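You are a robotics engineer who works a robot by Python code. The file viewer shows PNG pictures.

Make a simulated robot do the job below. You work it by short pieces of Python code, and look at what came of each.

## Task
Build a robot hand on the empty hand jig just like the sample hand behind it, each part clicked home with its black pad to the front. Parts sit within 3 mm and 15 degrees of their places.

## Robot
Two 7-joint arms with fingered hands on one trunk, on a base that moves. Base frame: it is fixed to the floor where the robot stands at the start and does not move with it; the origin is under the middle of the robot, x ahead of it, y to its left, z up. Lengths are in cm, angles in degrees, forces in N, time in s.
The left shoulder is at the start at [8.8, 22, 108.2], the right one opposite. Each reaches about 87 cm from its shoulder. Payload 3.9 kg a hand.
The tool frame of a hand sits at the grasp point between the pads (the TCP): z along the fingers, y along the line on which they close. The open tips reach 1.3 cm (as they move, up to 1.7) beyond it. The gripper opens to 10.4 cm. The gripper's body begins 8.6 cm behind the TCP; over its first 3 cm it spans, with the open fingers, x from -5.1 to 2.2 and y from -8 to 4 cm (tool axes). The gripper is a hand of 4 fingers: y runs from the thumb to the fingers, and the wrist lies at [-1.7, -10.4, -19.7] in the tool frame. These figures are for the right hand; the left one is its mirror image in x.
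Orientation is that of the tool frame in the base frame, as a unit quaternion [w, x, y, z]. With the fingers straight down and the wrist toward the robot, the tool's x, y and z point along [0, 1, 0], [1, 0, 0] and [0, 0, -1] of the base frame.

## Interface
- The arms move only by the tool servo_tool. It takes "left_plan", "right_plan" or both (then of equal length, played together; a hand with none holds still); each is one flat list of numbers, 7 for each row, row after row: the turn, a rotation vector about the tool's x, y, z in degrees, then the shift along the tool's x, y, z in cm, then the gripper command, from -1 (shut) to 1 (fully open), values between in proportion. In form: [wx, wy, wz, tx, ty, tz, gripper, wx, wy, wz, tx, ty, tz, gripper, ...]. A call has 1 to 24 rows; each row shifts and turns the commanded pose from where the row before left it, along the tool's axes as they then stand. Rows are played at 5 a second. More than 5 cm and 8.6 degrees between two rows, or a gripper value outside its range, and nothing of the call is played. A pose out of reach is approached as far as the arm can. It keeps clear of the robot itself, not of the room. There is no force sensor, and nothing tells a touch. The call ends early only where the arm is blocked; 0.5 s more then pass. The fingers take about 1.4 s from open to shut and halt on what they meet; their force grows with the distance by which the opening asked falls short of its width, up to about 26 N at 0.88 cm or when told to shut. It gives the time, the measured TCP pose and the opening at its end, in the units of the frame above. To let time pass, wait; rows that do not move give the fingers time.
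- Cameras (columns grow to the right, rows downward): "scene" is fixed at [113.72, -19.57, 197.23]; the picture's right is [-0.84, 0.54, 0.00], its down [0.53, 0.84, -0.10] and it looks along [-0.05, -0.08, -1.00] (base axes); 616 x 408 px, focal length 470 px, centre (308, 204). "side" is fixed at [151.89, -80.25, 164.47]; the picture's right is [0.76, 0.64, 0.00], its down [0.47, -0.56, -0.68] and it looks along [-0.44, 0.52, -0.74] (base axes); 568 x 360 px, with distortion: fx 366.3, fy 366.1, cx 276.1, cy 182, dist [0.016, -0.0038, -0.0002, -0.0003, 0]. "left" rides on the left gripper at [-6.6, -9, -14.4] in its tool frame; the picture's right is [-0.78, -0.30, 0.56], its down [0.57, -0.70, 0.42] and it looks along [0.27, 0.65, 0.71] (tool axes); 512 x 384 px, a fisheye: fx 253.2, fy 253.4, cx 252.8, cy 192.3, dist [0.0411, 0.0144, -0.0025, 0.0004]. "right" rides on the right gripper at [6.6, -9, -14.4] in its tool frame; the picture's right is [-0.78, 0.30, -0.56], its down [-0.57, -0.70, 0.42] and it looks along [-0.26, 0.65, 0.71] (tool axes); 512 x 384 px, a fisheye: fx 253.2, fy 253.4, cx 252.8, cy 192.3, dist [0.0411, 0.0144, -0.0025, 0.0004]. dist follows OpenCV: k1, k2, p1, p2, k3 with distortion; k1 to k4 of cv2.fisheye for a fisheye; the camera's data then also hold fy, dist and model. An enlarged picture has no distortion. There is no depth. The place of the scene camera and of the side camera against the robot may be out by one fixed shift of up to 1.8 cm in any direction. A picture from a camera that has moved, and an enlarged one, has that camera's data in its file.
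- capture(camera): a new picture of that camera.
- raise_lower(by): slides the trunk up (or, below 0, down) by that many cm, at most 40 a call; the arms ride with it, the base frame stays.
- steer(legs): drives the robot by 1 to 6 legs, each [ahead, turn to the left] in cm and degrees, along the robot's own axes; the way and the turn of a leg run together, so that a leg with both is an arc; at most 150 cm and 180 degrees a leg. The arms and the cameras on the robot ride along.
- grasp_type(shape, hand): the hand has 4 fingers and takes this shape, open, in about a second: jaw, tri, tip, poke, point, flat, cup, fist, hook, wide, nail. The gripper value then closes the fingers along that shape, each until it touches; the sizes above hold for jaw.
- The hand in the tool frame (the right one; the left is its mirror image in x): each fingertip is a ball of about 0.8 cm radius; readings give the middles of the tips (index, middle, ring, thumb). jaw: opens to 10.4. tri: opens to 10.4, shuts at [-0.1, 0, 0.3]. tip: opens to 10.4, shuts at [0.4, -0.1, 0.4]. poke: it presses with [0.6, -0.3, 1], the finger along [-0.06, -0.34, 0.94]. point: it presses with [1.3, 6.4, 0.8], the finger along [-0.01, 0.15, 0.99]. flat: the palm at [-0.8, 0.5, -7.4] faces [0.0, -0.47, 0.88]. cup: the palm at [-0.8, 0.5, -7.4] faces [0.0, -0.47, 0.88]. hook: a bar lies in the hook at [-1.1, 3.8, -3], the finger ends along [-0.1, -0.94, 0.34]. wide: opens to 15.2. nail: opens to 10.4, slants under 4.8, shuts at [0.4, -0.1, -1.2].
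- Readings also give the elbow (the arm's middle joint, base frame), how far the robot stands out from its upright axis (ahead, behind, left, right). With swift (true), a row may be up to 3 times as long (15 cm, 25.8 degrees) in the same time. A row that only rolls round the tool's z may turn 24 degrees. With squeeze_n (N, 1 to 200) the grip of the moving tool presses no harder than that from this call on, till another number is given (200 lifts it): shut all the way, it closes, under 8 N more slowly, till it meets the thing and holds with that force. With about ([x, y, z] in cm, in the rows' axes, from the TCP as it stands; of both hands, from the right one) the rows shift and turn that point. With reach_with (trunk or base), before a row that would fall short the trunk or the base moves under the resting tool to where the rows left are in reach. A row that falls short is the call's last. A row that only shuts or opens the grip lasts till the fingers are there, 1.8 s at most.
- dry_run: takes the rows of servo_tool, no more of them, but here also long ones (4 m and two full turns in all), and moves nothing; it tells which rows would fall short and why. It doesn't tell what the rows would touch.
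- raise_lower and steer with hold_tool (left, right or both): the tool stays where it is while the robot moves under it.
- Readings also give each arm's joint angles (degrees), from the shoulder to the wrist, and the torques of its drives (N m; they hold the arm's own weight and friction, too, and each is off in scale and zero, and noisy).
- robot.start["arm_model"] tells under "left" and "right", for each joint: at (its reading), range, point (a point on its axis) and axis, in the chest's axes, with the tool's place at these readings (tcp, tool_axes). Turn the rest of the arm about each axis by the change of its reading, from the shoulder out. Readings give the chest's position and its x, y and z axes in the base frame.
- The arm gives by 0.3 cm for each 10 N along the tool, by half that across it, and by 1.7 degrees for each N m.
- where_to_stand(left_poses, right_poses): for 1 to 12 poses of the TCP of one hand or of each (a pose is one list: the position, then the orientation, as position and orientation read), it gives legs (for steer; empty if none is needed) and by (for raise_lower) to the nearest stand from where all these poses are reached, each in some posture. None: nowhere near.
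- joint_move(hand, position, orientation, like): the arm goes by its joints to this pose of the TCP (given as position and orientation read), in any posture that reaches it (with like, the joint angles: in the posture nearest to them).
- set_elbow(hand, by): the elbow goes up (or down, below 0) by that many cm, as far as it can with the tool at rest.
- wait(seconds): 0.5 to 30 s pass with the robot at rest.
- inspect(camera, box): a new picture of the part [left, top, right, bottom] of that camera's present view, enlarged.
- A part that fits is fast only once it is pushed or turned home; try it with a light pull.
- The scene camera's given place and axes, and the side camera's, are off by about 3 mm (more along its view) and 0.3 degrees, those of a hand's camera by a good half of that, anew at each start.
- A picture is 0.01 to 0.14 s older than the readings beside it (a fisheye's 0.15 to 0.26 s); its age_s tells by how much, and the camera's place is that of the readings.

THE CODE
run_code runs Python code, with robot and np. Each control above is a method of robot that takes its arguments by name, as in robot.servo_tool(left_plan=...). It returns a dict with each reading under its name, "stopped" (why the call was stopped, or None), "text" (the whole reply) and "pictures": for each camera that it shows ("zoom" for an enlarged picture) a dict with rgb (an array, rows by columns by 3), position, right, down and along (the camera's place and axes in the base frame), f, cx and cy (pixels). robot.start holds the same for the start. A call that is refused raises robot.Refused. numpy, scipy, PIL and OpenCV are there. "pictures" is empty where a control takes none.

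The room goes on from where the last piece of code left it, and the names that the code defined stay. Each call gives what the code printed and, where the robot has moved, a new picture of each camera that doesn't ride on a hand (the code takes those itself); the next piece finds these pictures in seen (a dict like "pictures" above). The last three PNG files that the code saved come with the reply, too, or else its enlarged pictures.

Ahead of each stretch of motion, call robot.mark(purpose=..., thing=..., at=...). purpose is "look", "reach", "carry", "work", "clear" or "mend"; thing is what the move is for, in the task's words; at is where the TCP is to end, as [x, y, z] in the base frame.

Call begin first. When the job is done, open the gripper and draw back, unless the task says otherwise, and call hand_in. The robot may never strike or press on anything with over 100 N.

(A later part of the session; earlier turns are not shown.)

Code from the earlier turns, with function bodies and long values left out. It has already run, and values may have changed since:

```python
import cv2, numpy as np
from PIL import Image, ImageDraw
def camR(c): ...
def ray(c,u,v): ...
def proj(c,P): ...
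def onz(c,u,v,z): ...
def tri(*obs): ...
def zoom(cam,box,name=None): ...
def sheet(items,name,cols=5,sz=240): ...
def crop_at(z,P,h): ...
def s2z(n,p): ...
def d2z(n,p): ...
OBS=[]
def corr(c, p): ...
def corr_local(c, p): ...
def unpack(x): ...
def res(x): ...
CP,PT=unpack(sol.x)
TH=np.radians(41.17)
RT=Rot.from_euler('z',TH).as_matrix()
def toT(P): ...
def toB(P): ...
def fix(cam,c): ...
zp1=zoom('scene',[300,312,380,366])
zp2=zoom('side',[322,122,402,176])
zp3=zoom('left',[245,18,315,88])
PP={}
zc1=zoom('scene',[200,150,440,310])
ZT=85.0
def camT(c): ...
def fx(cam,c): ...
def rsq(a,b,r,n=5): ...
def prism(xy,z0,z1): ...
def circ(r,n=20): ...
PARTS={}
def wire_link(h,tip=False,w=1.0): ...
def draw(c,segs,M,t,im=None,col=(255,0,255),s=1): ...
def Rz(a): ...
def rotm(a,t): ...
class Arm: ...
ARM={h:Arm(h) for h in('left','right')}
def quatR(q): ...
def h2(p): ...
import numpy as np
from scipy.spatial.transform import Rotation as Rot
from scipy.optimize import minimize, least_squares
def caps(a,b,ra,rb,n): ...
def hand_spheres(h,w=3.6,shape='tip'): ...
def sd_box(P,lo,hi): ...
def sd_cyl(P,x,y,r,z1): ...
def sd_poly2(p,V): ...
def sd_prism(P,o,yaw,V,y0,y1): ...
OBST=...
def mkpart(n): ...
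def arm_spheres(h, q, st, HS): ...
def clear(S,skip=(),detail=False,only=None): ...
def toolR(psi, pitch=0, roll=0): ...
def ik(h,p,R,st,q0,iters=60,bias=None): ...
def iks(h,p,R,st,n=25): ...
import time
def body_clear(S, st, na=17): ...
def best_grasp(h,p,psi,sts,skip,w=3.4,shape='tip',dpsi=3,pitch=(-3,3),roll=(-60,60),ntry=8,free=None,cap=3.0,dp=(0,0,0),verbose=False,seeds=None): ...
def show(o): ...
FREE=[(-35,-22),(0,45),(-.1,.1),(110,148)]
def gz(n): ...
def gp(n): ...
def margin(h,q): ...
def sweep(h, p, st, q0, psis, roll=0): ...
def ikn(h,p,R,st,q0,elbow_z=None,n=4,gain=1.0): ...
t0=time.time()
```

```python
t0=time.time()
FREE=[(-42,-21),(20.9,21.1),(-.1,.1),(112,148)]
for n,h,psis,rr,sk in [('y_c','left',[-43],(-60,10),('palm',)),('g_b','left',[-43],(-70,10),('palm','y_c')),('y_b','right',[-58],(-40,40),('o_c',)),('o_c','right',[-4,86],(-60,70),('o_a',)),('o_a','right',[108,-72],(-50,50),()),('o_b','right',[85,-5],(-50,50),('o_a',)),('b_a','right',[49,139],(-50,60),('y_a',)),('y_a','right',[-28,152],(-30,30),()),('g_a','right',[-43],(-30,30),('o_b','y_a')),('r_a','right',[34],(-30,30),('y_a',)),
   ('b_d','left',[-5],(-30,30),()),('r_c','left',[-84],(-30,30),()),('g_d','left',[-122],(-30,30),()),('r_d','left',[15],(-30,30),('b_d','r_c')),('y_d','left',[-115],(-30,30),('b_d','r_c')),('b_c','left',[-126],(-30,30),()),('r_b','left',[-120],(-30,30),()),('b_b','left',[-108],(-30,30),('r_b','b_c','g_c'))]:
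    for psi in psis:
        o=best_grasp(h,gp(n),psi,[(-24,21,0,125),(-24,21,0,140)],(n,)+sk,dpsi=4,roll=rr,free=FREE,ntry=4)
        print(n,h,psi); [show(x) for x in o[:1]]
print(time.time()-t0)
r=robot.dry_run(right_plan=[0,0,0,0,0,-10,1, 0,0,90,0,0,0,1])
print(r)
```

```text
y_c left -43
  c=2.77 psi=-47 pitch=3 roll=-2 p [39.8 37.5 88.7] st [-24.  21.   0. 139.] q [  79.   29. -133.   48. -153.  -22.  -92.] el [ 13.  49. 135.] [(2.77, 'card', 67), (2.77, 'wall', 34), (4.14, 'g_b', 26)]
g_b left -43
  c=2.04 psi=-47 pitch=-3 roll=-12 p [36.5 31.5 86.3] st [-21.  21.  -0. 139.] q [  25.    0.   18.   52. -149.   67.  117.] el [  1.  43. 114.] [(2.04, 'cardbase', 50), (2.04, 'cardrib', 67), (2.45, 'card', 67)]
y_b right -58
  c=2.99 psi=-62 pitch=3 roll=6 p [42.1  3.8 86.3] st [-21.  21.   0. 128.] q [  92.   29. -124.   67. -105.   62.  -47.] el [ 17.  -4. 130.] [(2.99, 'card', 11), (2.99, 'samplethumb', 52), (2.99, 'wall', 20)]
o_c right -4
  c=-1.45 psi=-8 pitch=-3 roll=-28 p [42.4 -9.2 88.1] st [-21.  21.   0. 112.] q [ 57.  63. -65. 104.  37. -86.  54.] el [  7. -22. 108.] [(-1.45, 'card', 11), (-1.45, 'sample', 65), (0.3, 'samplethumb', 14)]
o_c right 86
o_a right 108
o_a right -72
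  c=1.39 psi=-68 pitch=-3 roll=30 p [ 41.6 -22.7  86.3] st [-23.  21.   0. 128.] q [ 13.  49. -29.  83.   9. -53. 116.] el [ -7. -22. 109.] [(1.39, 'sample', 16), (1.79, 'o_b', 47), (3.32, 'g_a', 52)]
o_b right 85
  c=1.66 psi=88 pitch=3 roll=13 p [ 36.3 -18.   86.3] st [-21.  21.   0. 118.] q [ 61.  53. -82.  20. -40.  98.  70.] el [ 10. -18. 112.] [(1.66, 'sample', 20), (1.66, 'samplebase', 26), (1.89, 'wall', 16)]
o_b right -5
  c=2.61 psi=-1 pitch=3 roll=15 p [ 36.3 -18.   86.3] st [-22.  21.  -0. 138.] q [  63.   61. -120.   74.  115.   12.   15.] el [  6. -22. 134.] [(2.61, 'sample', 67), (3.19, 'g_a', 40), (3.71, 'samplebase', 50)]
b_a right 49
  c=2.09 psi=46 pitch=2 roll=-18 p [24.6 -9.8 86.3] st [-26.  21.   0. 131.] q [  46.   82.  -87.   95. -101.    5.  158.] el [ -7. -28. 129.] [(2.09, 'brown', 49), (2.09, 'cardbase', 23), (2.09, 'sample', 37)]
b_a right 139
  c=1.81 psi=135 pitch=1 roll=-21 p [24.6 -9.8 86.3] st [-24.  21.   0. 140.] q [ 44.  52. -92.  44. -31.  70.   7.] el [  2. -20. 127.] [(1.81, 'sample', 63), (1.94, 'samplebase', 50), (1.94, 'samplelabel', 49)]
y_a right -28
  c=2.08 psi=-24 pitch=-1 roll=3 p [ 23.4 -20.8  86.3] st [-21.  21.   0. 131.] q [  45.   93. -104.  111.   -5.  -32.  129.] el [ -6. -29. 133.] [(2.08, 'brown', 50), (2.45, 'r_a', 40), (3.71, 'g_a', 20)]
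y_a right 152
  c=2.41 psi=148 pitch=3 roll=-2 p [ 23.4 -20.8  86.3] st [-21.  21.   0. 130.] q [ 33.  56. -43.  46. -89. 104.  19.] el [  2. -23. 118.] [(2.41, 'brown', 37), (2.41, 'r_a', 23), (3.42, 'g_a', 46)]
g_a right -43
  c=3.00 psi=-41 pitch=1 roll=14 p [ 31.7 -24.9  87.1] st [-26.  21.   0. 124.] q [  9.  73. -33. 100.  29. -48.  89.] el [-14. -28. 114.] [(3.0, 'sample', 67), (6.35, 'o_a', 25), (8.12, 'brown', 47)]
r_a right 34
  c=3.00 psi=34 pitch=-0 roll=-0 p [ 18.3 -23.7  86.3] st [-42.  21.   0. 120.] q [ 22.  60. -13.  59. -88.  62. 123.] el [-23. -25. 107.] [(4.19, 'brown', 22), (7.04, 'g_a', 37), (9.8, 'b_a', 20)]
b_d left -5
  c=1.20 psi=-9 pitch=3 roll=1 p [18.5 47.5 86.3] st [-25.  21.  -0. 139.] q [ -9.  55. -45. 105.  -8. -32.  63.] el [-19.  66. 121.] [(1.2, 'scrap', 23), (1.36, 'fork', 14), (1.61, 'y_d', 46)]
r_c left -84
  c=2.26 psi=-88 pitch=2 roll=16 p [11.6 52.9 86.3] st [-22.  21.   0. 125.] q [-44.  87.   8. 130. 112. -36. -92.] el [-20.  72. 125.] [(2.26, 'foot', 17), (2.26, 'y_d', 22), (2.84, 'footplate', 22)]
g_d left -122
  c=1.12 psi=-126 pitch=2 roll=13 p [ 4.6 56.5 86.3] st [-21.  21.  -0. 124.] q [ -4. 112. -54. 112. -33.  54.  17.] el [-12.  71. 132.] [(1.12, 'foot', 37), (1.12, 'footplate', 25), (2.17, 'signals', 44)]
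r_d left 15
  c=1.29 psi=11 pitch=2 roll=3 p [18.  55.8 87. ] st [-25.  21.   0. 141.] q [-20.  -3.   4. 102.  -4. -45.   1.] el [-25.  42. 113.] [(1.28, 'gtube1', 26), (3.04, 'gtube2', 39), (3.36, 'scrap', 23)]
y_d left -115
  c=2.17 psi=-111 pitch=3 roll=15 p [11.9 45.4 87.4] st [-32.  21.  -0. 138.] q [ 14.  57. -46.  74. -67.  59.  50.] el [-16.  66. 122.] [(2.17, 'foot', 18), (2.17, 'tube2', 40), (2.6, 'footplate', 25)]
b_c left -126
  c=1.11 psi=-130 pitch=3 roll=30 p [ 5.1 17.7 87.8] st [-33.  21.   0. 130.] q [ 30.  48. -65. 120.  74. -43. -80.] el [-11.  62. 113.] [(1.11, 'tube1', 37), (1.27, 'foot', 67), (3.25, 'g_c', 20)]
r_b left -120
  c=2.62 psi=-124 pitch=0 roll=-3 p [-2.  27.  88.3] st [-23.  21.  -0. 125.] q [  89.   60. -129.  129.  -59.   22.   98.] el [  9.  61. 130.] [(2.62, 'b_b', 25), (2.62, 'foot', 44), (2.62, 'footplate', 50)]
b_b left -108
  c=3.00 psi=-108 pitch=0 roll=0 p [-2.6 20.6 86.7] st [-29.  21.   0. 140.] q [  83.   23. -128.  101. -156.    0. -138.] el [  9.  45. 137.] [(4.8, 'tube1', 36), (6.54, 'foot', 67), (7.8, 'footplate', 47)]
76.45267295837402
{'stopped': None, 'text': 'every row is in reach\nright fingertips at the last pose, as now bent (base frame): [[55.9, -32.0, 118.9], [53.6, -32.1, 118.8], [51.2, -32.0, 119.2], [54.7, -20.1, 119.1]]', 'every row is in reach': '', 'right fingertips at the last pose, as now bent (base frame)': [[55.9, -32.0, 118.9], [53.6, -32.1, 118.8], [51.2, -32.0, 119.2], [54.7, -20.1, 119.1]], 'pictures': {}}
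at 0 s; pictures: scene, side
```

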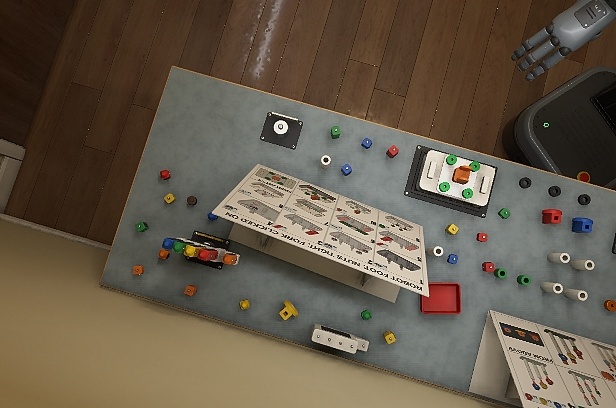

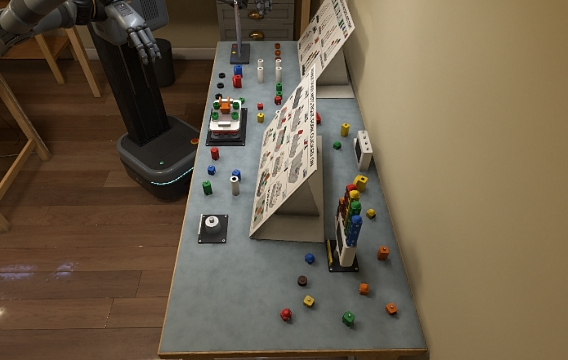

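```python
LAST={}
def upd(r):
    global LAST
    LAST=r; return r
def stand(r=None):
    r=r or LAST; ax=np.array(r['chest axes']); c=toT(r['chest position'])
    return np.array([c[0],c[1],np.degrees(np.arctan2(ax[0][1],ax[0][0])-TH),c[2]])
def poseT(h,r=None):
    r=r or LAST; return toT(r[h+'_position']), RT.T@quatR(r[h+'_orientation'])
robot.mark(purpose='reach',thing='palm',at=[57.7,18.8,131])
r=upd(robot.raise_lower(by=22)); print(r['text'])
r=upd(robot.grasp_type(shape='tip',hand='left'))
r=upd(robot.grasp_type(shape='tip',hand='right')); print(r['text'])
print(stand())
```

```text
t: 3.2
left_position: [57.79, 18.65, 130.77]
left_orientation: [0.0, 0.706, 0.708, -0.001]
left_gripper_width: 10.35
left_shape: jaw
left_fingertips: [[-1.11, 5.89, 0.4], [1.11, 5.95, 0.46], [3.53, 6.01, -0.01], [-0.02, -6.01, 0.14]]
left_joint angles: [59.0, 44.8, -16.1, 113.8, 50.7, -115.2, 46.2]
left_joint torques: [17.23, 5.8, 7.02, 1.19, -0.89, 0.41, 0.06]
left_elbow: [32.44, 37.18, 123.56]
right_position: [54.76, -26.05, 131.17]
right_orientation: [0.0, 0.707, 0.708, -0.001]
right_gripper_width: 10.35
right_shape: jaw
right_fingertips: [[1.28, 5.94, 0.25], [-1.14, 6.09, 0.42], [-3.52, 5.99, -0.02], [0.03, -5.98, 0.04]]
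right_joint angles: [65.5, 85.3, -30.1, 99.7, -96.4, 87.6, -149.5]
right_joint torques: [10.97, 6.11, 6.23, -1.61, 0.43, -0.78, -0.3]
right_elbow: [20.87, -47.78, 135.45]
trunk travel left (down, up): [-74.5, 19.5]
robot x, y, heading: [0.06, 0.11, 0.0]
stands out: [65.5, 23.5, 45.1, 54.7]
chest position: [0.09, -0.11, 129.22]
chest axes: [[1.0, 0.0, -0.0006], [0.0, 1.0, 0.0002], [0.0006, -0.0002, 1.0]]
t: 5.0
left_position: [57.66, 18.63, 130.82]
left_orientation: [0.0, 0.707, 0.708, -0.001]
left_gripper_width: 9.8
left_shape: tip
left_fingertips: [[-1.17, 5.83, 0.23], [1.09, -0.33, -4.51], [3.05, -0.76, -5.37], [-0.02, -6.01, 0.14]]
left_joint angles: [59.1, 44.8, -16.1, 113.8, 50.8, -115.2, 46.2]
left_joint torques: [16.56, 5.27, 6.9, 1.42, -0.93, 0.45, 0.06]
left_elbow: [32.75, 37.4, 123.58]
right_position: [54.68, -26.11, 131.19]
right_orientation: [0.001, 0.707, 0.708, 0.0]
right_gripper_width: 9.81
right_shape: tip
right_fingertips: [[1.24, 5.79, 0.32], [-1.13, -0.24, -4.56], [-3.01, -0.8, -5.26], [0.03, -5.98, 0.04]]
right_joint angles: [65.6, 85.3, -30.1, 99.7, -96.4, 87.6, -149.5]
right_joint torques: [10.7, 6.7, 6.33, -1.44, 0.52, -0.84, -0.26]
right_elbow: [20.81, -47.99, 135.58]
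trunk travel left (down, up): [-74.5, 19.5]
robot x, y, heading: [0.06, 0.11, 0.0]
stands out: [64.4, 23.5, 45.1, 54.7]
chest position: [-0.08, -0.13, 129.24]
chest axes: [[1.0, 0.0, -0.0002], [0.0, 1.0, 0.0001], [0.0002, -0.0001, 1.0]]
[-47.52 104.94 -41.17 129.24]
at 5 s; pictures: scene, side
```

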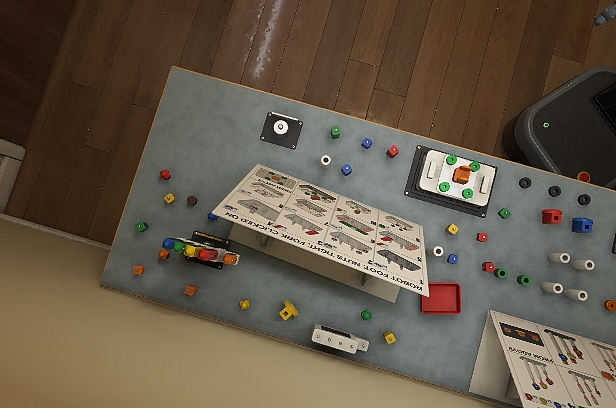

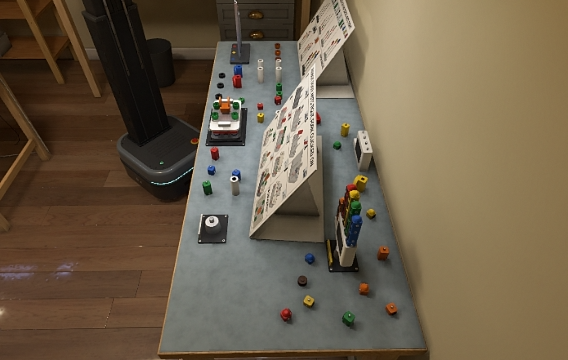

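```python
def simlegs(st,legs):
    x,y,h=st[:3]; h=np.radians(h)
    for a,t in legs:
        t=np.radians(t)
        if abs(t)<1e-6: x+=a*np.cos(h); y+=a*np.sin(h)
        else: x+=a/t*(np.sin(h+t)-np.sin(h)); y+=-a/t*(np.cos(h+t)-np.cos(h))
        h+=t
    return x,y,np.degrees(h)
st=stand(); legs=[[15,-48.83],[54.2,0],[25.2,90]]
print(simlegs(st,legs))
robot.mark(purpose='reach',thing='palm',at=list(toB([32,41,131])))
r=upd(robot.steer(legs=legs)); print(r['text']); print(stand())
```

```text
(np.float64(-25.46256025811192), np.float64(21.444607172963902), np.float64(0.0))
t: 15.0
left_position: [103.04, 4.21, 130.92]
left_orientation: [-0.001, 0.401, 0.916, -0.001]
left_gripper_width: 9.81
left_shape: tip
left_fingertips: [[-1.17, 5.83, 0.23], [1.09, -0.33, -4.51], [3.05, -0.76, -5.37], [-0.02, -6.01, 0.14]]
left_joint angles: [59.1, 44.8, -16.1, 113.8, 50.8, -115.3, 46.2]
left_joint torques: [16.27, 5.85, 7.13, 1.57, -0.94, 0.41, 0.11]
left_elbow: [71.78, 1.2, 123.49]
right_position: [131.12, -30.8, 131.23]
right_orientation: [0.0, 0.401, 0.916, 0.0]
right_gripper_width: 9.8
right_shape: tip
right_fingertips: [[1.24, 5.79, 0.32], [-1.16, -0.34, -4.6], [-2.99, -0.73, -5.43], [0.03, -5.98, 0.04]]
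right_joint angles: [65.5, 85.3, -30.0, 99.7, -96.4, 87.6, -149.6]
right_joint torques: [10.42, 6.71, 6.38, -1.48, 0.51, -0.8, -0.25]
right_elbow: [121.16, -69.37, 135.74]
trunk travel left (down, up): [-74.5, 19.5]
robot x, y, heading: [73.68, -48.75, 42.7]
stands out: [64.4, 24.3, 45.1, 54.7]
chest position: [73.35, -48.43, 129.21]
chest axes: [[0.7349, 0.6782, -0.0001], [-0.6782, 0.7349, 0.0002], [0.0002, 0.0, 1.0]]
cut short: leg 3
[-24.04  20.24   1.53 129.21]
at 15 s; pictures: scene, side
```

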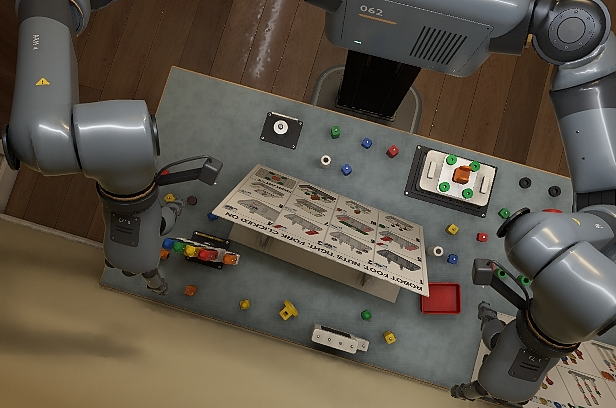

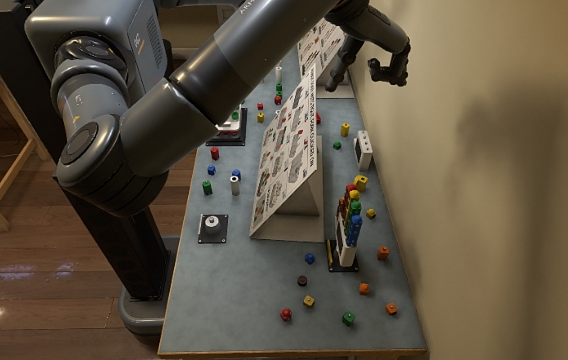

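```python
print(r['stopped'], r.get('cut short'))
def cur_spheres(h,w=None,r=None):
    r=r or LAST
    S,p,R,P=arm_spheres(h,np.array(r[h+'_joint angles']),stand(r),hand_spheres(h,w or r[h+'_gripper_width']))
    pm,Rm=poseT(h,r); return S,p-pm,np.degrees(Rot.from_matrix(R@Rm.T).as_rotvec())
def ov_spheres(c,S,s=2,im=None):
    if im is None: im=cv2.resize(c['rgb'],None,fx=s,fy=s,interpolation=cv2.INTER_CUBIC)
    for x in S:
        d=x[:3]-c['position']
        if d@c['along']<3: continue
        n=d/np.linalg.norm(d); a=np.cross(n,[0.3,0.2,1.]); a/=np.linalg.norm(a); b=np.cross(n,a)
        o=circ(x[3],24); uv=(proj(c,x[:3]+o[:,:1]*a+o[:,1:]*b)+.5)*s-.5
        if np.abs(uv).max()<5000: cv2.polylines(im,[np.round(uv).astype(np.int32)],True,(0,255,0),1,cv2.LINE_AA)
    return im
SS=[]
for h in('left','right'):
    S,e,er=cur_spheres(h); print(h,e,er); SS.append(S)
SS=np.vstack(SS)
for cam in('scene','side'):
    c=fx(cam,seen[cam]); Image.fromarray(ov_spheres(c,SS,2.5)).save(f'ov_{cam}.png')
z=zoom('side',[310,0,430,100]); Image.fromarray(np.vstack([ov_spheres(fx('side',z),SS,2),cv2.resize(z['rgb'],None,fx=2,fy=2)])).save('ov_hand.png')
```

```text
None leg 3
left [ 0.11  0.19 -0.02] [-0.01 -0.02  0.08]
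right [ 0.22  0.08 -0.01] [ 0.01 -0.03  0.03]
at 15 s; pictures: ov_scene.png, ov_side.png, ov_hand.png
```

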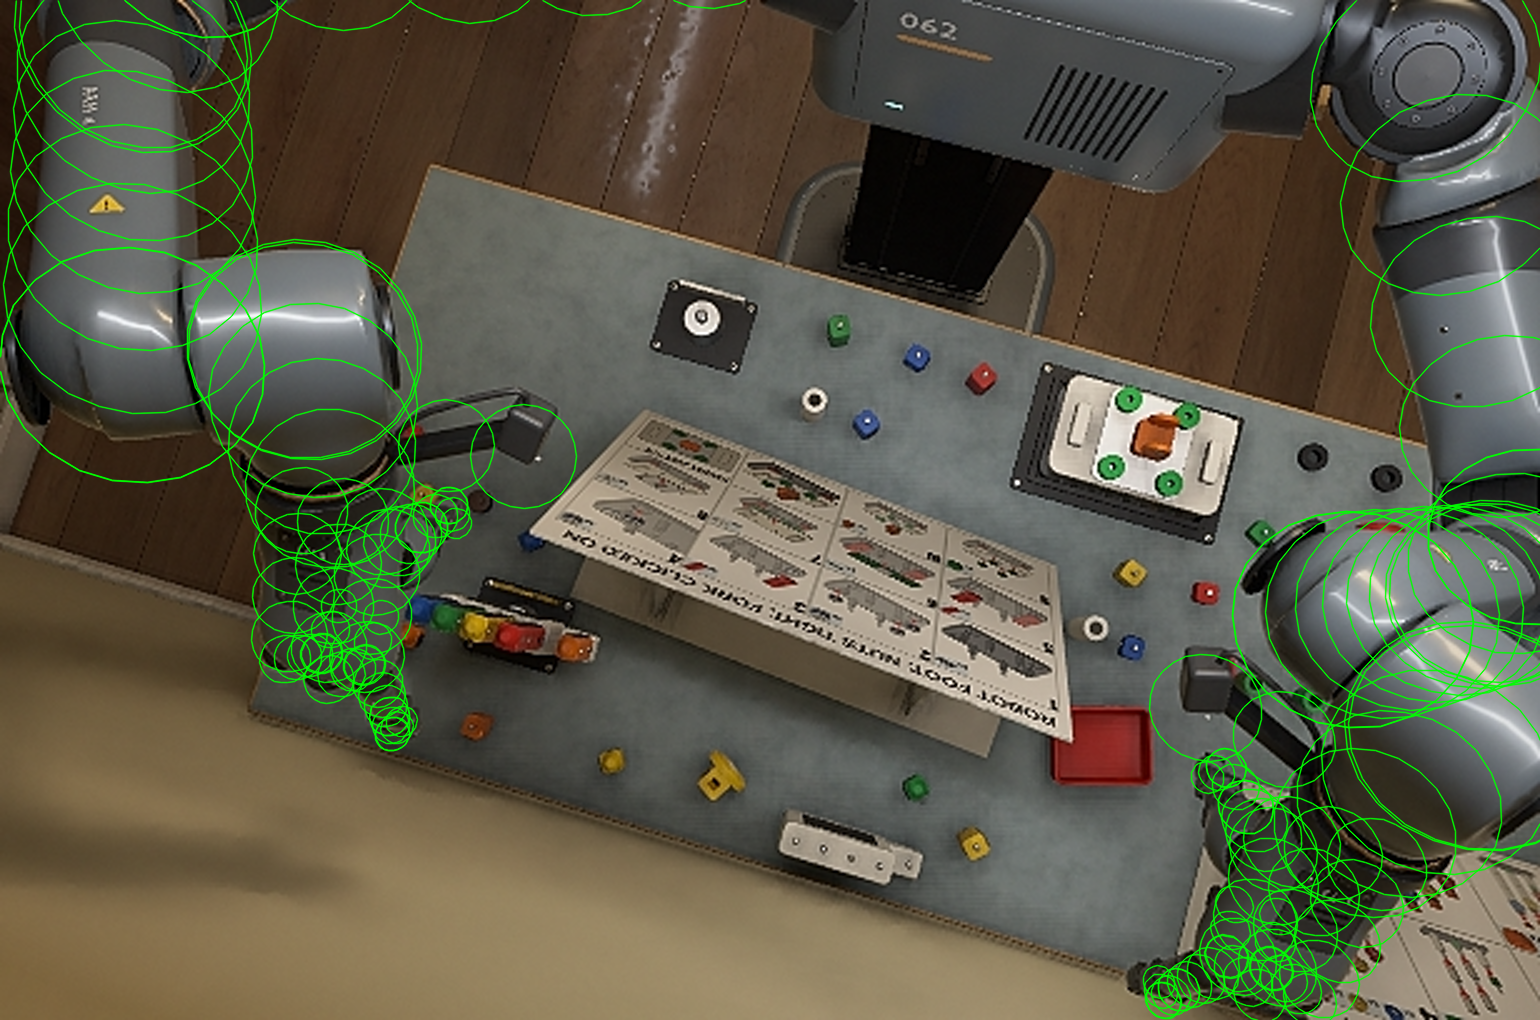

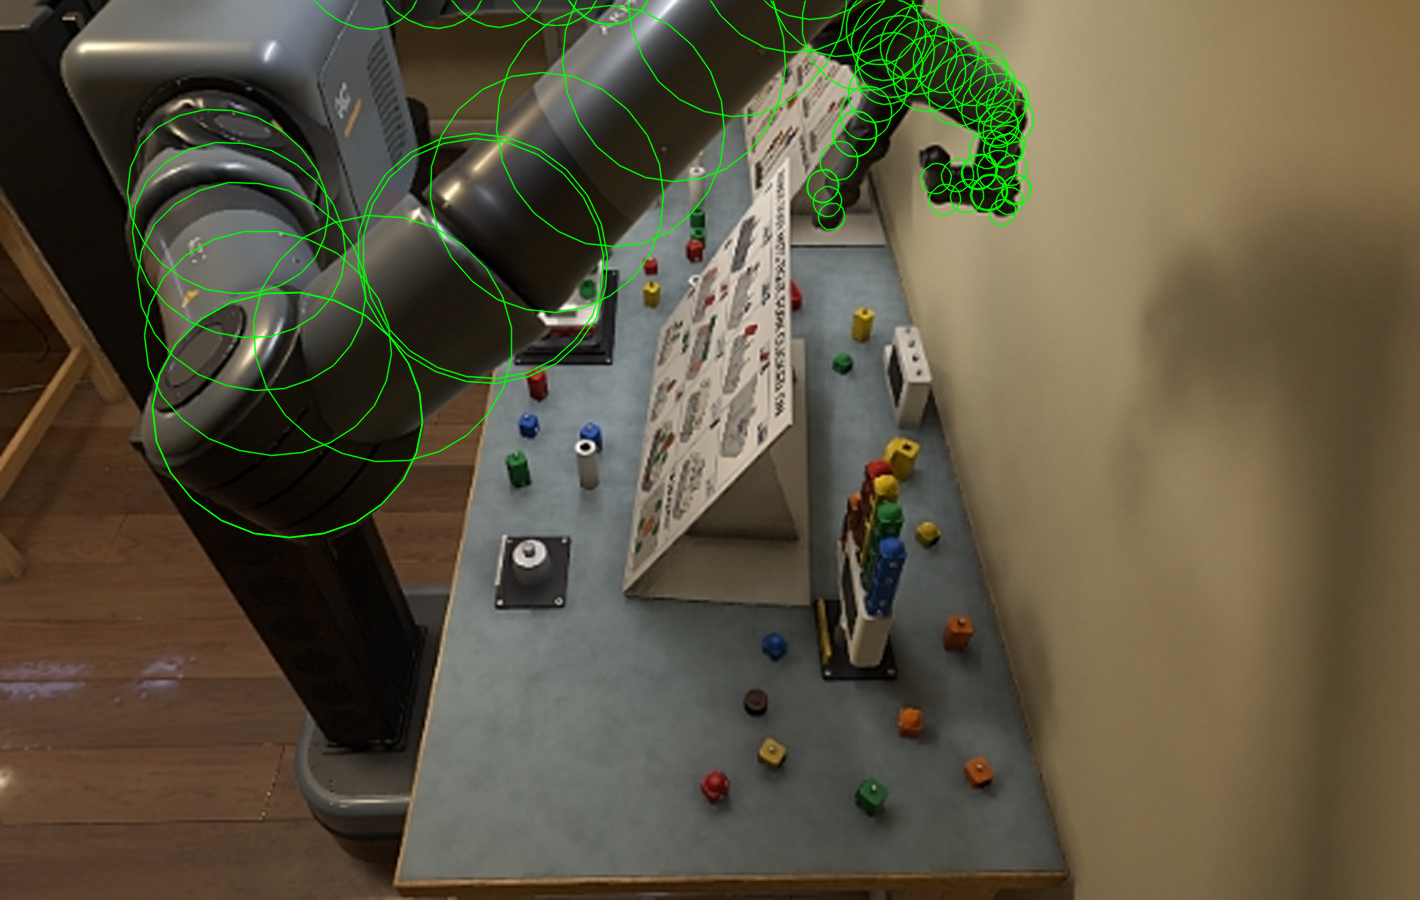

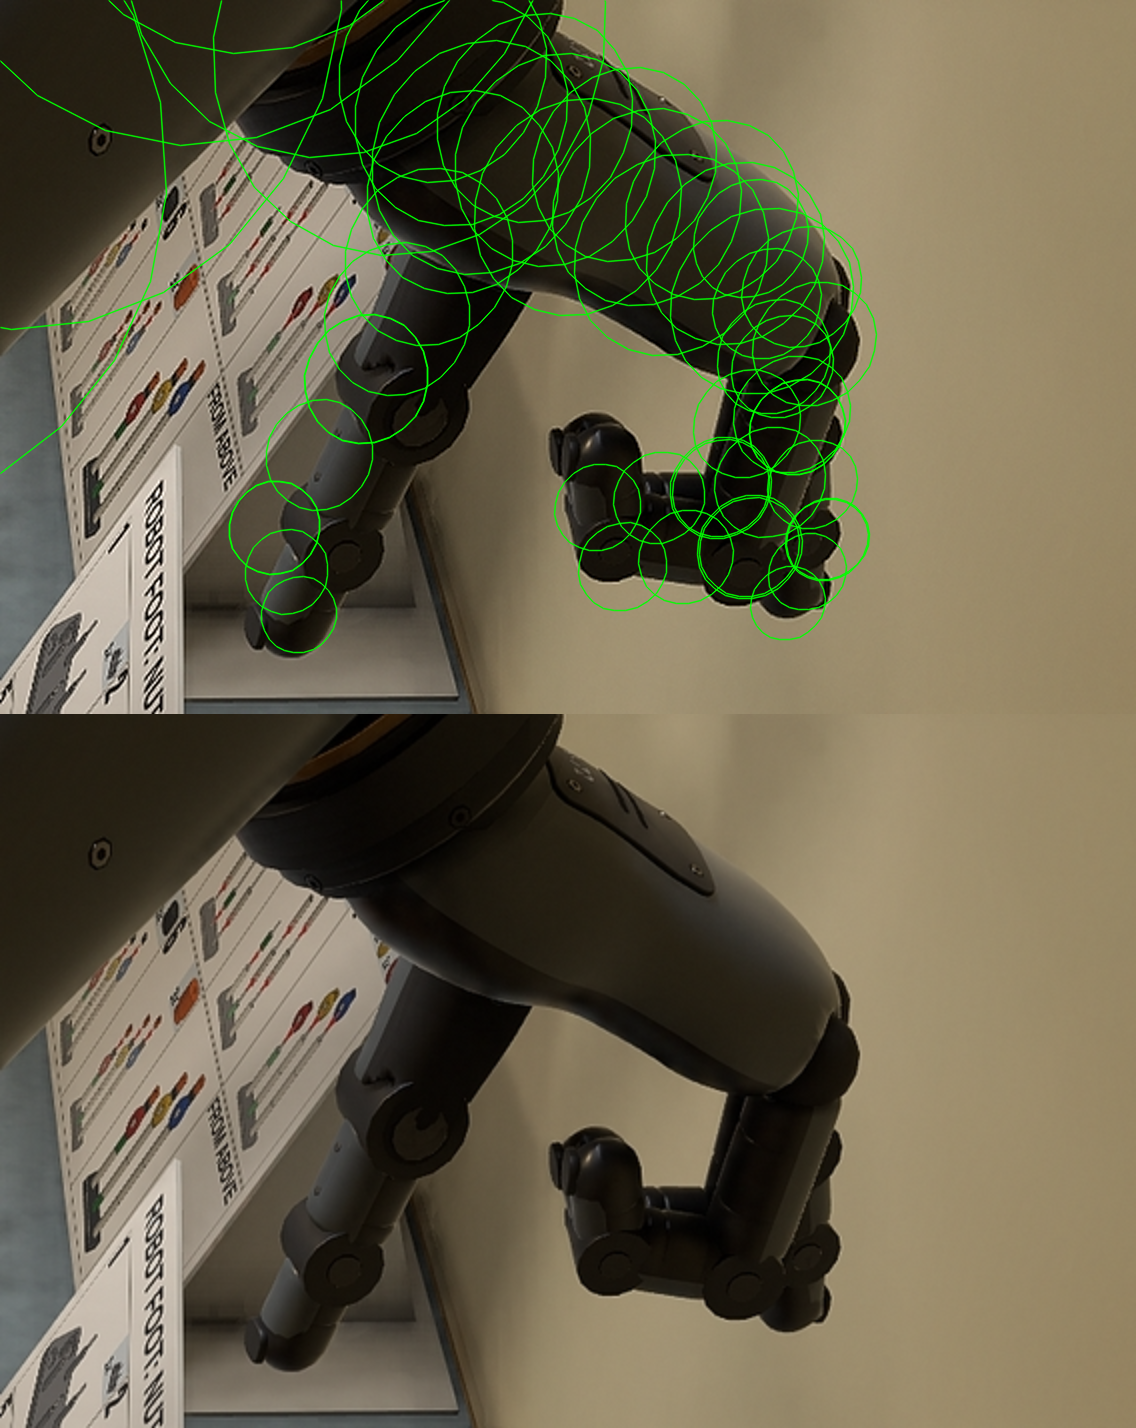

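```python
def cap(cam): return fx(cam,robot.capture(camera=cam)['pictures'][cam])
CAMS={}
def zat(cam,P,half=3.0,c0=None):
    # enlarged picture round a table-frame point, about +-half cm
    c0=c0 or cap(cam); u,v=proj(c0,P)[0]; H,W=c0['rgb'].shape[:2]
    d=np.linalg.norm(np.array(P)-c0['position']); hp=max(half*c0['f']/d,16)
    if cam in('left','right'): hu=hv=hp
    else: hv=hp; hu=hp*W/H
    x0=np.clip(u-hu,0,W-2*hu); y0=np.clip(v-hv,0,H-2*hv)
    z=zoom(cam,[round(x0),round(y0),round(x0+2*hu),round(y0+2*hv)])
    c=fx(cam,z); c['raw']=z; c['cam']=cam; return c
cl,cr=cap('left'),cap('right')
ims=[]
for c in (cl,cr):
    im=cv2.resize(c['rgb'],None,fx=1.6,fy=1.6,interpolation=cv2.INTER_CUBIC)
    for n,p in PARTS.items():
        P=np.r_[p['xy'],p['top']]
        if (P-c['position'])@c['along']>0:
            u,v=(proj(c,P)[0]+.5)*1.6-.5; cv2.circle(im,(int(u),int(v)),3,(255,0,255),1)
    ims.append(im)
Image.fromarray(np.hstack(ims)).save('hands.png')
```

```text
at 15 s; pictures: hands.png
```

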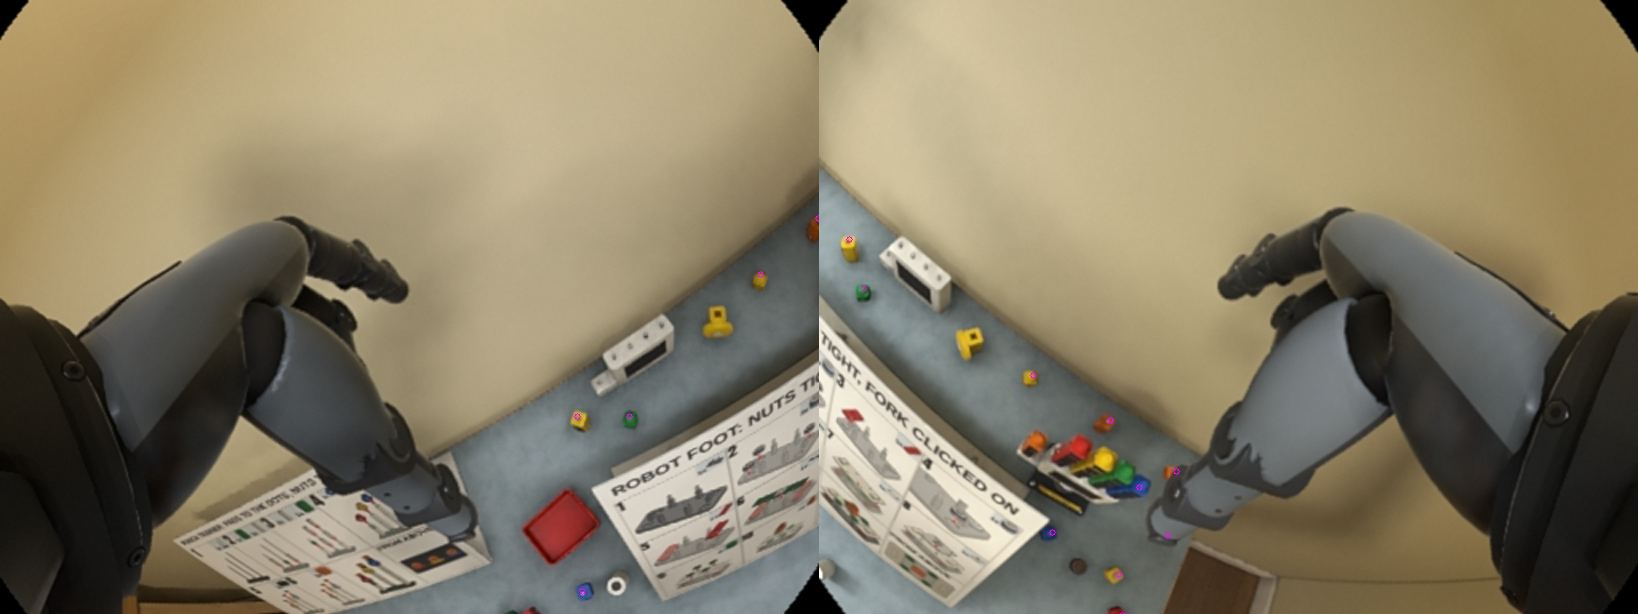

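```python
items=[]; Z2={}
tg={'p_b':PP['p_b'],'p_r':PP['p_r'],'p_o':PP['p_o']}
for n in PARTS: tg[n]=np.r_[PARTS[n]['xy'],PARTS[n]['top']]
tg['ctl']=np.array([27.85,37.8,111.5])
lst=[('left',n) for n in ['p_b','p_r','p_o','y_c','g_b','y_b','b_d','ctl']]+[('right',n) for n in ['p_b','p_r','p_o','y_c','y_b','o_c','o_a','y_a','b_a','g_b']]
for cam,n in lst:
    c=zat(cam,tg[n],4.0,cl if cam=='left' else cr); Z2[cam,n]=c
    items.append((cam+' '+n,crop_at(c,tg[n],125)))
sheet(items,'cal2.png',6,250)
```

```text
at 15 s; pictures: cal2.png
```

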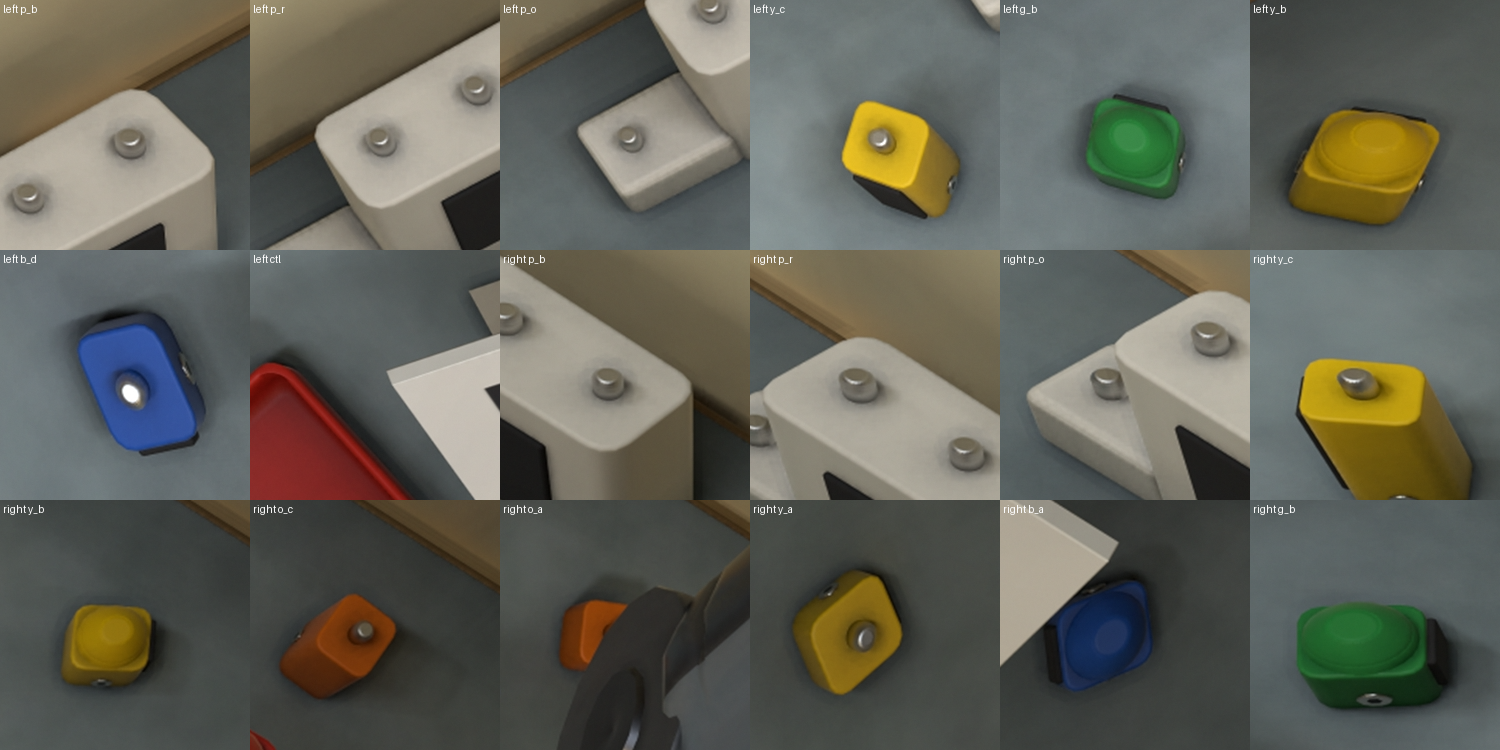

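```python
OB2=[(cam,c,n,uv,s,0) for cam,c,n,uv,s in OBS]
for n,a,b,c in [('p_b',(215,279),(485,870),(1250,159)),('p_g',(342,316),(469,812),(1219,215)),('p_y',(469,356),(454,756),(1189,273)),('p_r',(596,395),(440,703),(1160,332)),('p_o',(732,388),None,(1213,563))]:
    OB2.append(('scene',zp1,n,((a[0]+.5)/1.5-.5,(a[1]+.5)/1.5-.5),1.,0))
    OB2.append(('left',zp3,n,((c[0]+.5)/1.5-.5-616,(c[1]+.5)/1.5-.5),1.5,0))
    if b: OB2.append(('side',zp2,n,((b[0]+.5)/1.5-.5,(b[1]+.5)/1.5-.5-408),1.,0))
    PT[n]=toB(PP[n])
for (cam,n),p in {('left','p_b'):(129,138),('left','p_r'):(129,137),('left','p_o'):(128,135),('left','y_c'):(128,138),('left','g_b'):(127,136),('left','y_b'):(131,134),('left','b_d'):(131,144),
  ('right','p_b'):(109,128),('right','p_r'):(106,128),('right','p_o'):(105,127),('right','y_c'):(104,126),('right','y_b'):(118,130),('right','o_c'):(115,129),('right','y_a'):(115,137),('right','b_a'):(110,139),('right','g_b'):(106,125)}.items():
    c=Z2[cam,n]; u,v=np.round(proj(c,tg[n])[0]); OB2.append((cam,c['raw'],n,(p[0]-125+u,p[1]-125+v),2.5 if n in('g_b','y_b','b_a') else 1.5,1))
def BA(OB,sb=0.3,sv=0.05):
    pn=sorted({o[2] for o in OB}); views=sorted({(o[0],o[5]) for o in OB if o[0] in('left','right')}); nv=len(views)
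    def un(x):
        sh=x[:3]; cp={'scene':x[3:9].copy(),'side':x[9:15].copy(),'left':x[15:21],'right':x[21:27]}
        cp['scene'][:3]+=sh; cp['side'][:3]+=sh
        return cp,x[27:30],{v:x[30+6*i:36+6*i] for i,v in enumerate(views)},{n:x[30+6*nv+3*i:33+6*nv+3*i] for i,n in enumerate(pn)}
    def res(x):
        cp,bo,V,P=un(x); r=[]
        for cam,c,n,uv,s,k in OB:
            if cam in('scene','side'): cc=corr(c,cp[cam])
            else:
                cc=corr(corr_local(c,cp[cam]),V[cam,k])
                if k>0:
                    d=np.radians(bo[2])*np.cross([0,0,1],cc['position']-np.array([73.4,-48.4,0]))
                    cc=corr(cc,np.r_[bo[0]+d[0],bo[1]+d[1],0,0,0,bo[2]])
            Q=camR(cc)@(P[n]-cc['position']); r+=[(cc['f']*Q[0]/Q[2]+cc['cx']-uv[0])/s,(cc['f']*Q[1]/Q[2]+cc['cy']-uv[1])/s]
        r+=list(x[:3]/1.2)+list(x[3:6]/.3)+list(x[6:9]/.25)+list(x[9:12]/.3)+list(x[12:15]/.25)+list(x[15:27]/.16)+list(bo/sb)+list(x[30:30+6*nv]/sv)
        for g in (['y_a','r_c','g_d','b_d'],['js1','js2','js3','js4'],['p_b','p_g','p_y','p_r']):
            zz=np.array([P[n][2] for n in g]); r+=list((zz-zz.mean())/.03)
        return np.array(r)
    s=least_squares(res,np.r_[np.zeros(30+6*nv),np.concatenate([PT[n] for n in pn])]); cp,bo,V,P=un(s.x)
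    print('cost',s.cost,cp,'base',bo,'views',V)
    for i,o in enumerate(OB):
        e=s.fun[2*i:2*i+2]
        if np.abs(e).max()>1.5: print(o[0],o[2],o[5],e)
    return cp,bo,V,P
A1=BA(OB2,0.001); A2=BA(OB2,0.4)
for n in ('jpeg','p_b','y_c','b_d','y_a','r_c'): print(n,toT(PT[n]),toT(A1[3][n]),toT(A2[3][n]))
```

```text
cost 33.83847645425737 {'scene': array([ 1.08,  0.32, -0.23, -0.41,  0.04, -0.18]), 'side': array([ 1.38,  0.25,  0.18,  0.02, -0.07,  0.12]), 'left': array([ 0.17, -0.08, -0.25,  0.15, -0.14,  0.09]), 'right': array([-0.11, -0.13,  0.16, -0.04,  0.11,  0.14])} base [ 0.  0. -0.] views {('left', 0): array([-0.02, -0.02,  0.01,  0.01, -0.01,  0.01]), ('left', 1): array([ 0.01,  0.  ,  0.01,  0.01,  0.  , -0.02]), ('right', 0): array([ 0.01,  0.01,  0.01,  0.01, -0.  , -0.02]), ('right', 1): array([ 0.01,  0.01, -0.02, -0.  , -0.01,  0.  ])}
side y_b 0 [ 1.72 -0.07]
side g_b 0 [ 1.89 -0.5 ]
right g_b 0 [2.55 1.37]
right y_b 1 [-1.6   0.26]
cost 32.96454058675177 {'scene': array([ 1.27,  0.38, -0.09, -0.41,  0.06, -0.16]), 'side': array([ 1.68,  0.19,  0.24,  0.01, -0.06,  0.15]), 'left': array([ 0.11, -0.01, -0.24,  0.1 , -0.14,  0.08]), 'right': array([-0.12, -0.13,  0.15, -0.05,  0.06,  0.1 ])} base [ 0.22  0.08 -0.03] views {('left', 0): array([-0.02, -0.01,  0.  ,  0.01, -0.02,  0.01]), ('left', 1): array([ 0.  , -0.  ,  0.01,  0.  ,  0.  , -0.01]), ('right', 0): array([ 0.01,  0.01,  0.  ,  0.01, -0.  , -0.03]), ('right', 1): array([ 0.  ,  0.  , -0.02, -0.01, -0.  ,  0.01])}
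side y_b 0 [ 1.71 -0.04]
side g_b 0 [ 1.93 -0.49]
right g_b 0 [2.61 1.38]
right y_b 1 [-1.58  0.26]
jpeg [-0.   -0.   89.67] [-0.1   0.16 89.87] [-0.01  0.05 89.74]
p_b [43.18 21.61 93.54] [42.92 21.66 93.8 ] [43.12 21.62 93.66]
y_c [39.78 37.54 89.82] [39.55 37.54 90.06] [39.73 37.54 89.92]
b_d [18.5  47.48 87.18] [18.36 47.45 87.4 ] [18.48 47.47 87.26]
y_a [ 23.45 -20.77  87.17] [ 23.25 -20.55  87.4 ] [ 23.42 -20.7   87.25]
r_c [11.58 52.88 87.17] [11.47 52.84 87.39] [11.57 52.87 87.25]
at 15 s; pictures: none, as the robot has not moved
```

```python
CP=A1[0]; PT.update(A1[3]); ZT=85.22
for n,p in PARTS.items():
    P=toT(PT[n]); p['xy']=P[:2].copy(); p['top']=P[2]; p['h']=P[2]-ZT-0.6; OBST[n]=mkpart(n)
for n in PP: PP[n]=toT(PT[n])
print({n:round(p['h'],2) for n,p in PARTS.items()}); print(PP)
SH=np.array([-0.2,0.1,0.22])
if 'OB0' not in globals(): OB0=dict(OBST)
for k in OB0:
    if k not in PARTS: OBST[k]=(lambda f:lambda P:f(P-SH))(OB0[k])
OBST['wall']=lambda P:48.05-P[:,0]
c=fx('left',Z2['left','ctl']['raw']); u,v=np.round(proj(Z2['left','ctl'],tg['ctl'])[0])
for pa,pb in [((394-250,384-250),(586,374)),((387-250,372-250),(584,377))]:
    print('card top left',tri((c,pa[0]-125+u,pa[1]-125+v),(fx('scene',zc1),*pb)))
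_hs=hand_spheres
def hand_spheres(h,w=3.6,shape='tip'):
    S=_hs('right',w,shape); S[-2]=[7.0,-9.8,-15.3,2.1]; S[-1]=[3.6,-9,-16,1.7]
    if h=='left': S[:,0]*=-1
    return S
def arm_spheres(h,q,st,HS):
    p,R,P,A,F=ARM[h].fk(q,True)
    W0=P[4]+A[4]*((P[5]-P[4])@A[4]); e=(W0-P[5])/6.15
    S=np.vstack([caps(P[1],P[3],6,5.5,5),caps(P[3],P[4],5.7,4.3,3),caps(P[4]+(W0-P[4])*.13,W0,4.0,3.7,7),caps(W0+.7*e,P[5],4.4,4.5,2),np.c_[HS[:,:3]@R.T+p,HS[:,3]]])
    B=Rz(st[2]); o=np.array([st[0],st[1],st[3]])
    S[:,:3]=S[:,:3]@B.T+o
    return S,B@p+o,B@R,P@B.T+o
print(robot.dry_run(right_plan=[0,0,90,10,0,0,1])['text'], LAST['right_position'])
st=stand(); print(st)
PALMC=(PP['p_b']+PP['p_g']+PP['p_y']+PP['p_r'])/4
for rr in [(-60,-35)]:
    o=best_grasp('left',np.r_[PALMC[:2],91.6],0,[st],('palm',),w=3.8,dpsi=8,pitch=(0,6),roll=rr,dp=(0,0,0.3),ntry=10)
    [show(x) for x in o[:8]]
```

```text
{'r_a': np.float64(1.74), 'y_a': np.float64(1.58), 'g_a': np.float64(2.7), 'b_a': np.float64(1.58), 'o_a': np.float64(1.54), 'o_b': np.float64(1.99), 'o_c': np.float64(3.64), 'y_b': np.float64(1.79), 'g_b': np.float64(1.62), 'y_c': np.float64(4.24), 'g_c': np.float64(3.96), 'b_b': np.float64(2.21), 'b_c': np.float64(3.3), 'r_b': np.float64(3.8), 'y_d': np.float64(2.89), 'r_c': np.float64(1.57), 'b_d': np.float64(1.58), 'r_d': np.float64(2.56), 'g_d': np.float64(1.58)}
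{'p_b': array([42.92, 21.66, 93.8 ]), 'p_g': array([42.91, 24.15, 93.81]), 'p_y': array([42.94, 26.66, 93.81]), 'p_r': array([42.96, 29.15, 93.81]), 'p_o': array([42.99, 32.51, 87.98])}
card top left (array([ 27.74,  37.51, 111.71]), [0.08348639312854464, 0.08348639312854475])
card top left (array([ 28.  ,  37.57, 111.2 ]), [0.07257040828803968, 0.07257040828804406])
every row is in reach
right fingertips at the last pose, as now bent (base frame): [[129.2, -26.8, 130.9], [123.4, -23.9, 135.8], [121.7, -24.9, 136.6], [120.3, -19.0, 131.1]] [131.12, -30.8, 131.23]
[-24.04  20.24   1.53 129.21]
  c=1.08 psi=8 pitch=6 roll=-47 p [42.9 25.4 91.3] st [-24.  20.   2. 129.] q [ 46.  43. -75.  71. -38.  -4. 164.] el [  3.  58. 115.] [(1.08, 'card', 16), (1.08, 'wall', 20), (3.7, 'cardrib', 16)]
  c=1.08 psi=8 pitch=6 roll=-47 p [42.9 25.4 91.3] st [-24.  20.   2. 129.] q [ 46.  43. -75.  71. -37.  -4. 163.] el [  3.  58. 115.] [(1.08, 'card', 16), (1.08, 'wall', 20), (3.7, 'cardrib', 16)]
  c=1.08 psi=8 pitch=6 roll=-47 p [42.9 25.4 91.3] st [-24.  20.   2. 129.] q [ 46.  43. -75.  71. -38.  -4. 164.] el [  3.  58. 115.] [(1.08, 'card', 16), (1.08, 'wall', 20), (3.7, 'cardrib', 16)]
  c=1.08 psi=8 pitch=6 roll=-47 p [42.9 25.4 91.3] st [-24.  20.   2. 129.] q [ 43.  42. -73.  74. -21.  -7. 144.] el [  3.  58. 114.] [(1.08, 'card', 16), (1.08, 'wall', 20), (3.69, 'cardrib', 16)]
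  c=1.05 psi=7 pitch=6 roll=-46 p [42.9 25.4 91.3] st [-24.  20.   2. 129.] q [  63.   46.  -85.   73. -151.    6.  -69.] el [  8.  57. 122.] [(1.04, 'wall', 20), (1.05, 'card', 16), (3.72, 'cardrib', 16)]
  c=0.90 psi=4 pitch=6 roll=-40 p [42.9 25.4 91.3] st [-24.  20.   2. 129.] q [  73.   45.  -97.   72. -148.    6.  -66.] el [ 10.  56. 126.] [(0.89, 'wall', 20), (0.9, 'card', 16), (3.82, 'cardrib', 16)]
  c=0.82 psi=1 pitch=6 roll=-35 p [42.9 25.4 91.3] st [-24.  20.   2. 129.] q [ 64.  46. -99.  74. -21.  -8. 157.] el [  8.  57. 122.] [(0.82, 'card', 16), (0.82, 'wall', 20), (3.89, 'cardrib', 16)]
  c=0.83 psi=2 pitch=6 roll=-36 p [42.9 25.4 91.3] st [-24.  20.   2. 129.] q [  77.   43. -103.   70. -132.    5.  -81.] el [ 10.  55. 127.] [(0.83, 'card', 16), (0.83, 'wall', 20), (3.88, 'cardrib', 16)]
at 15 s; pictures: scene, side
```

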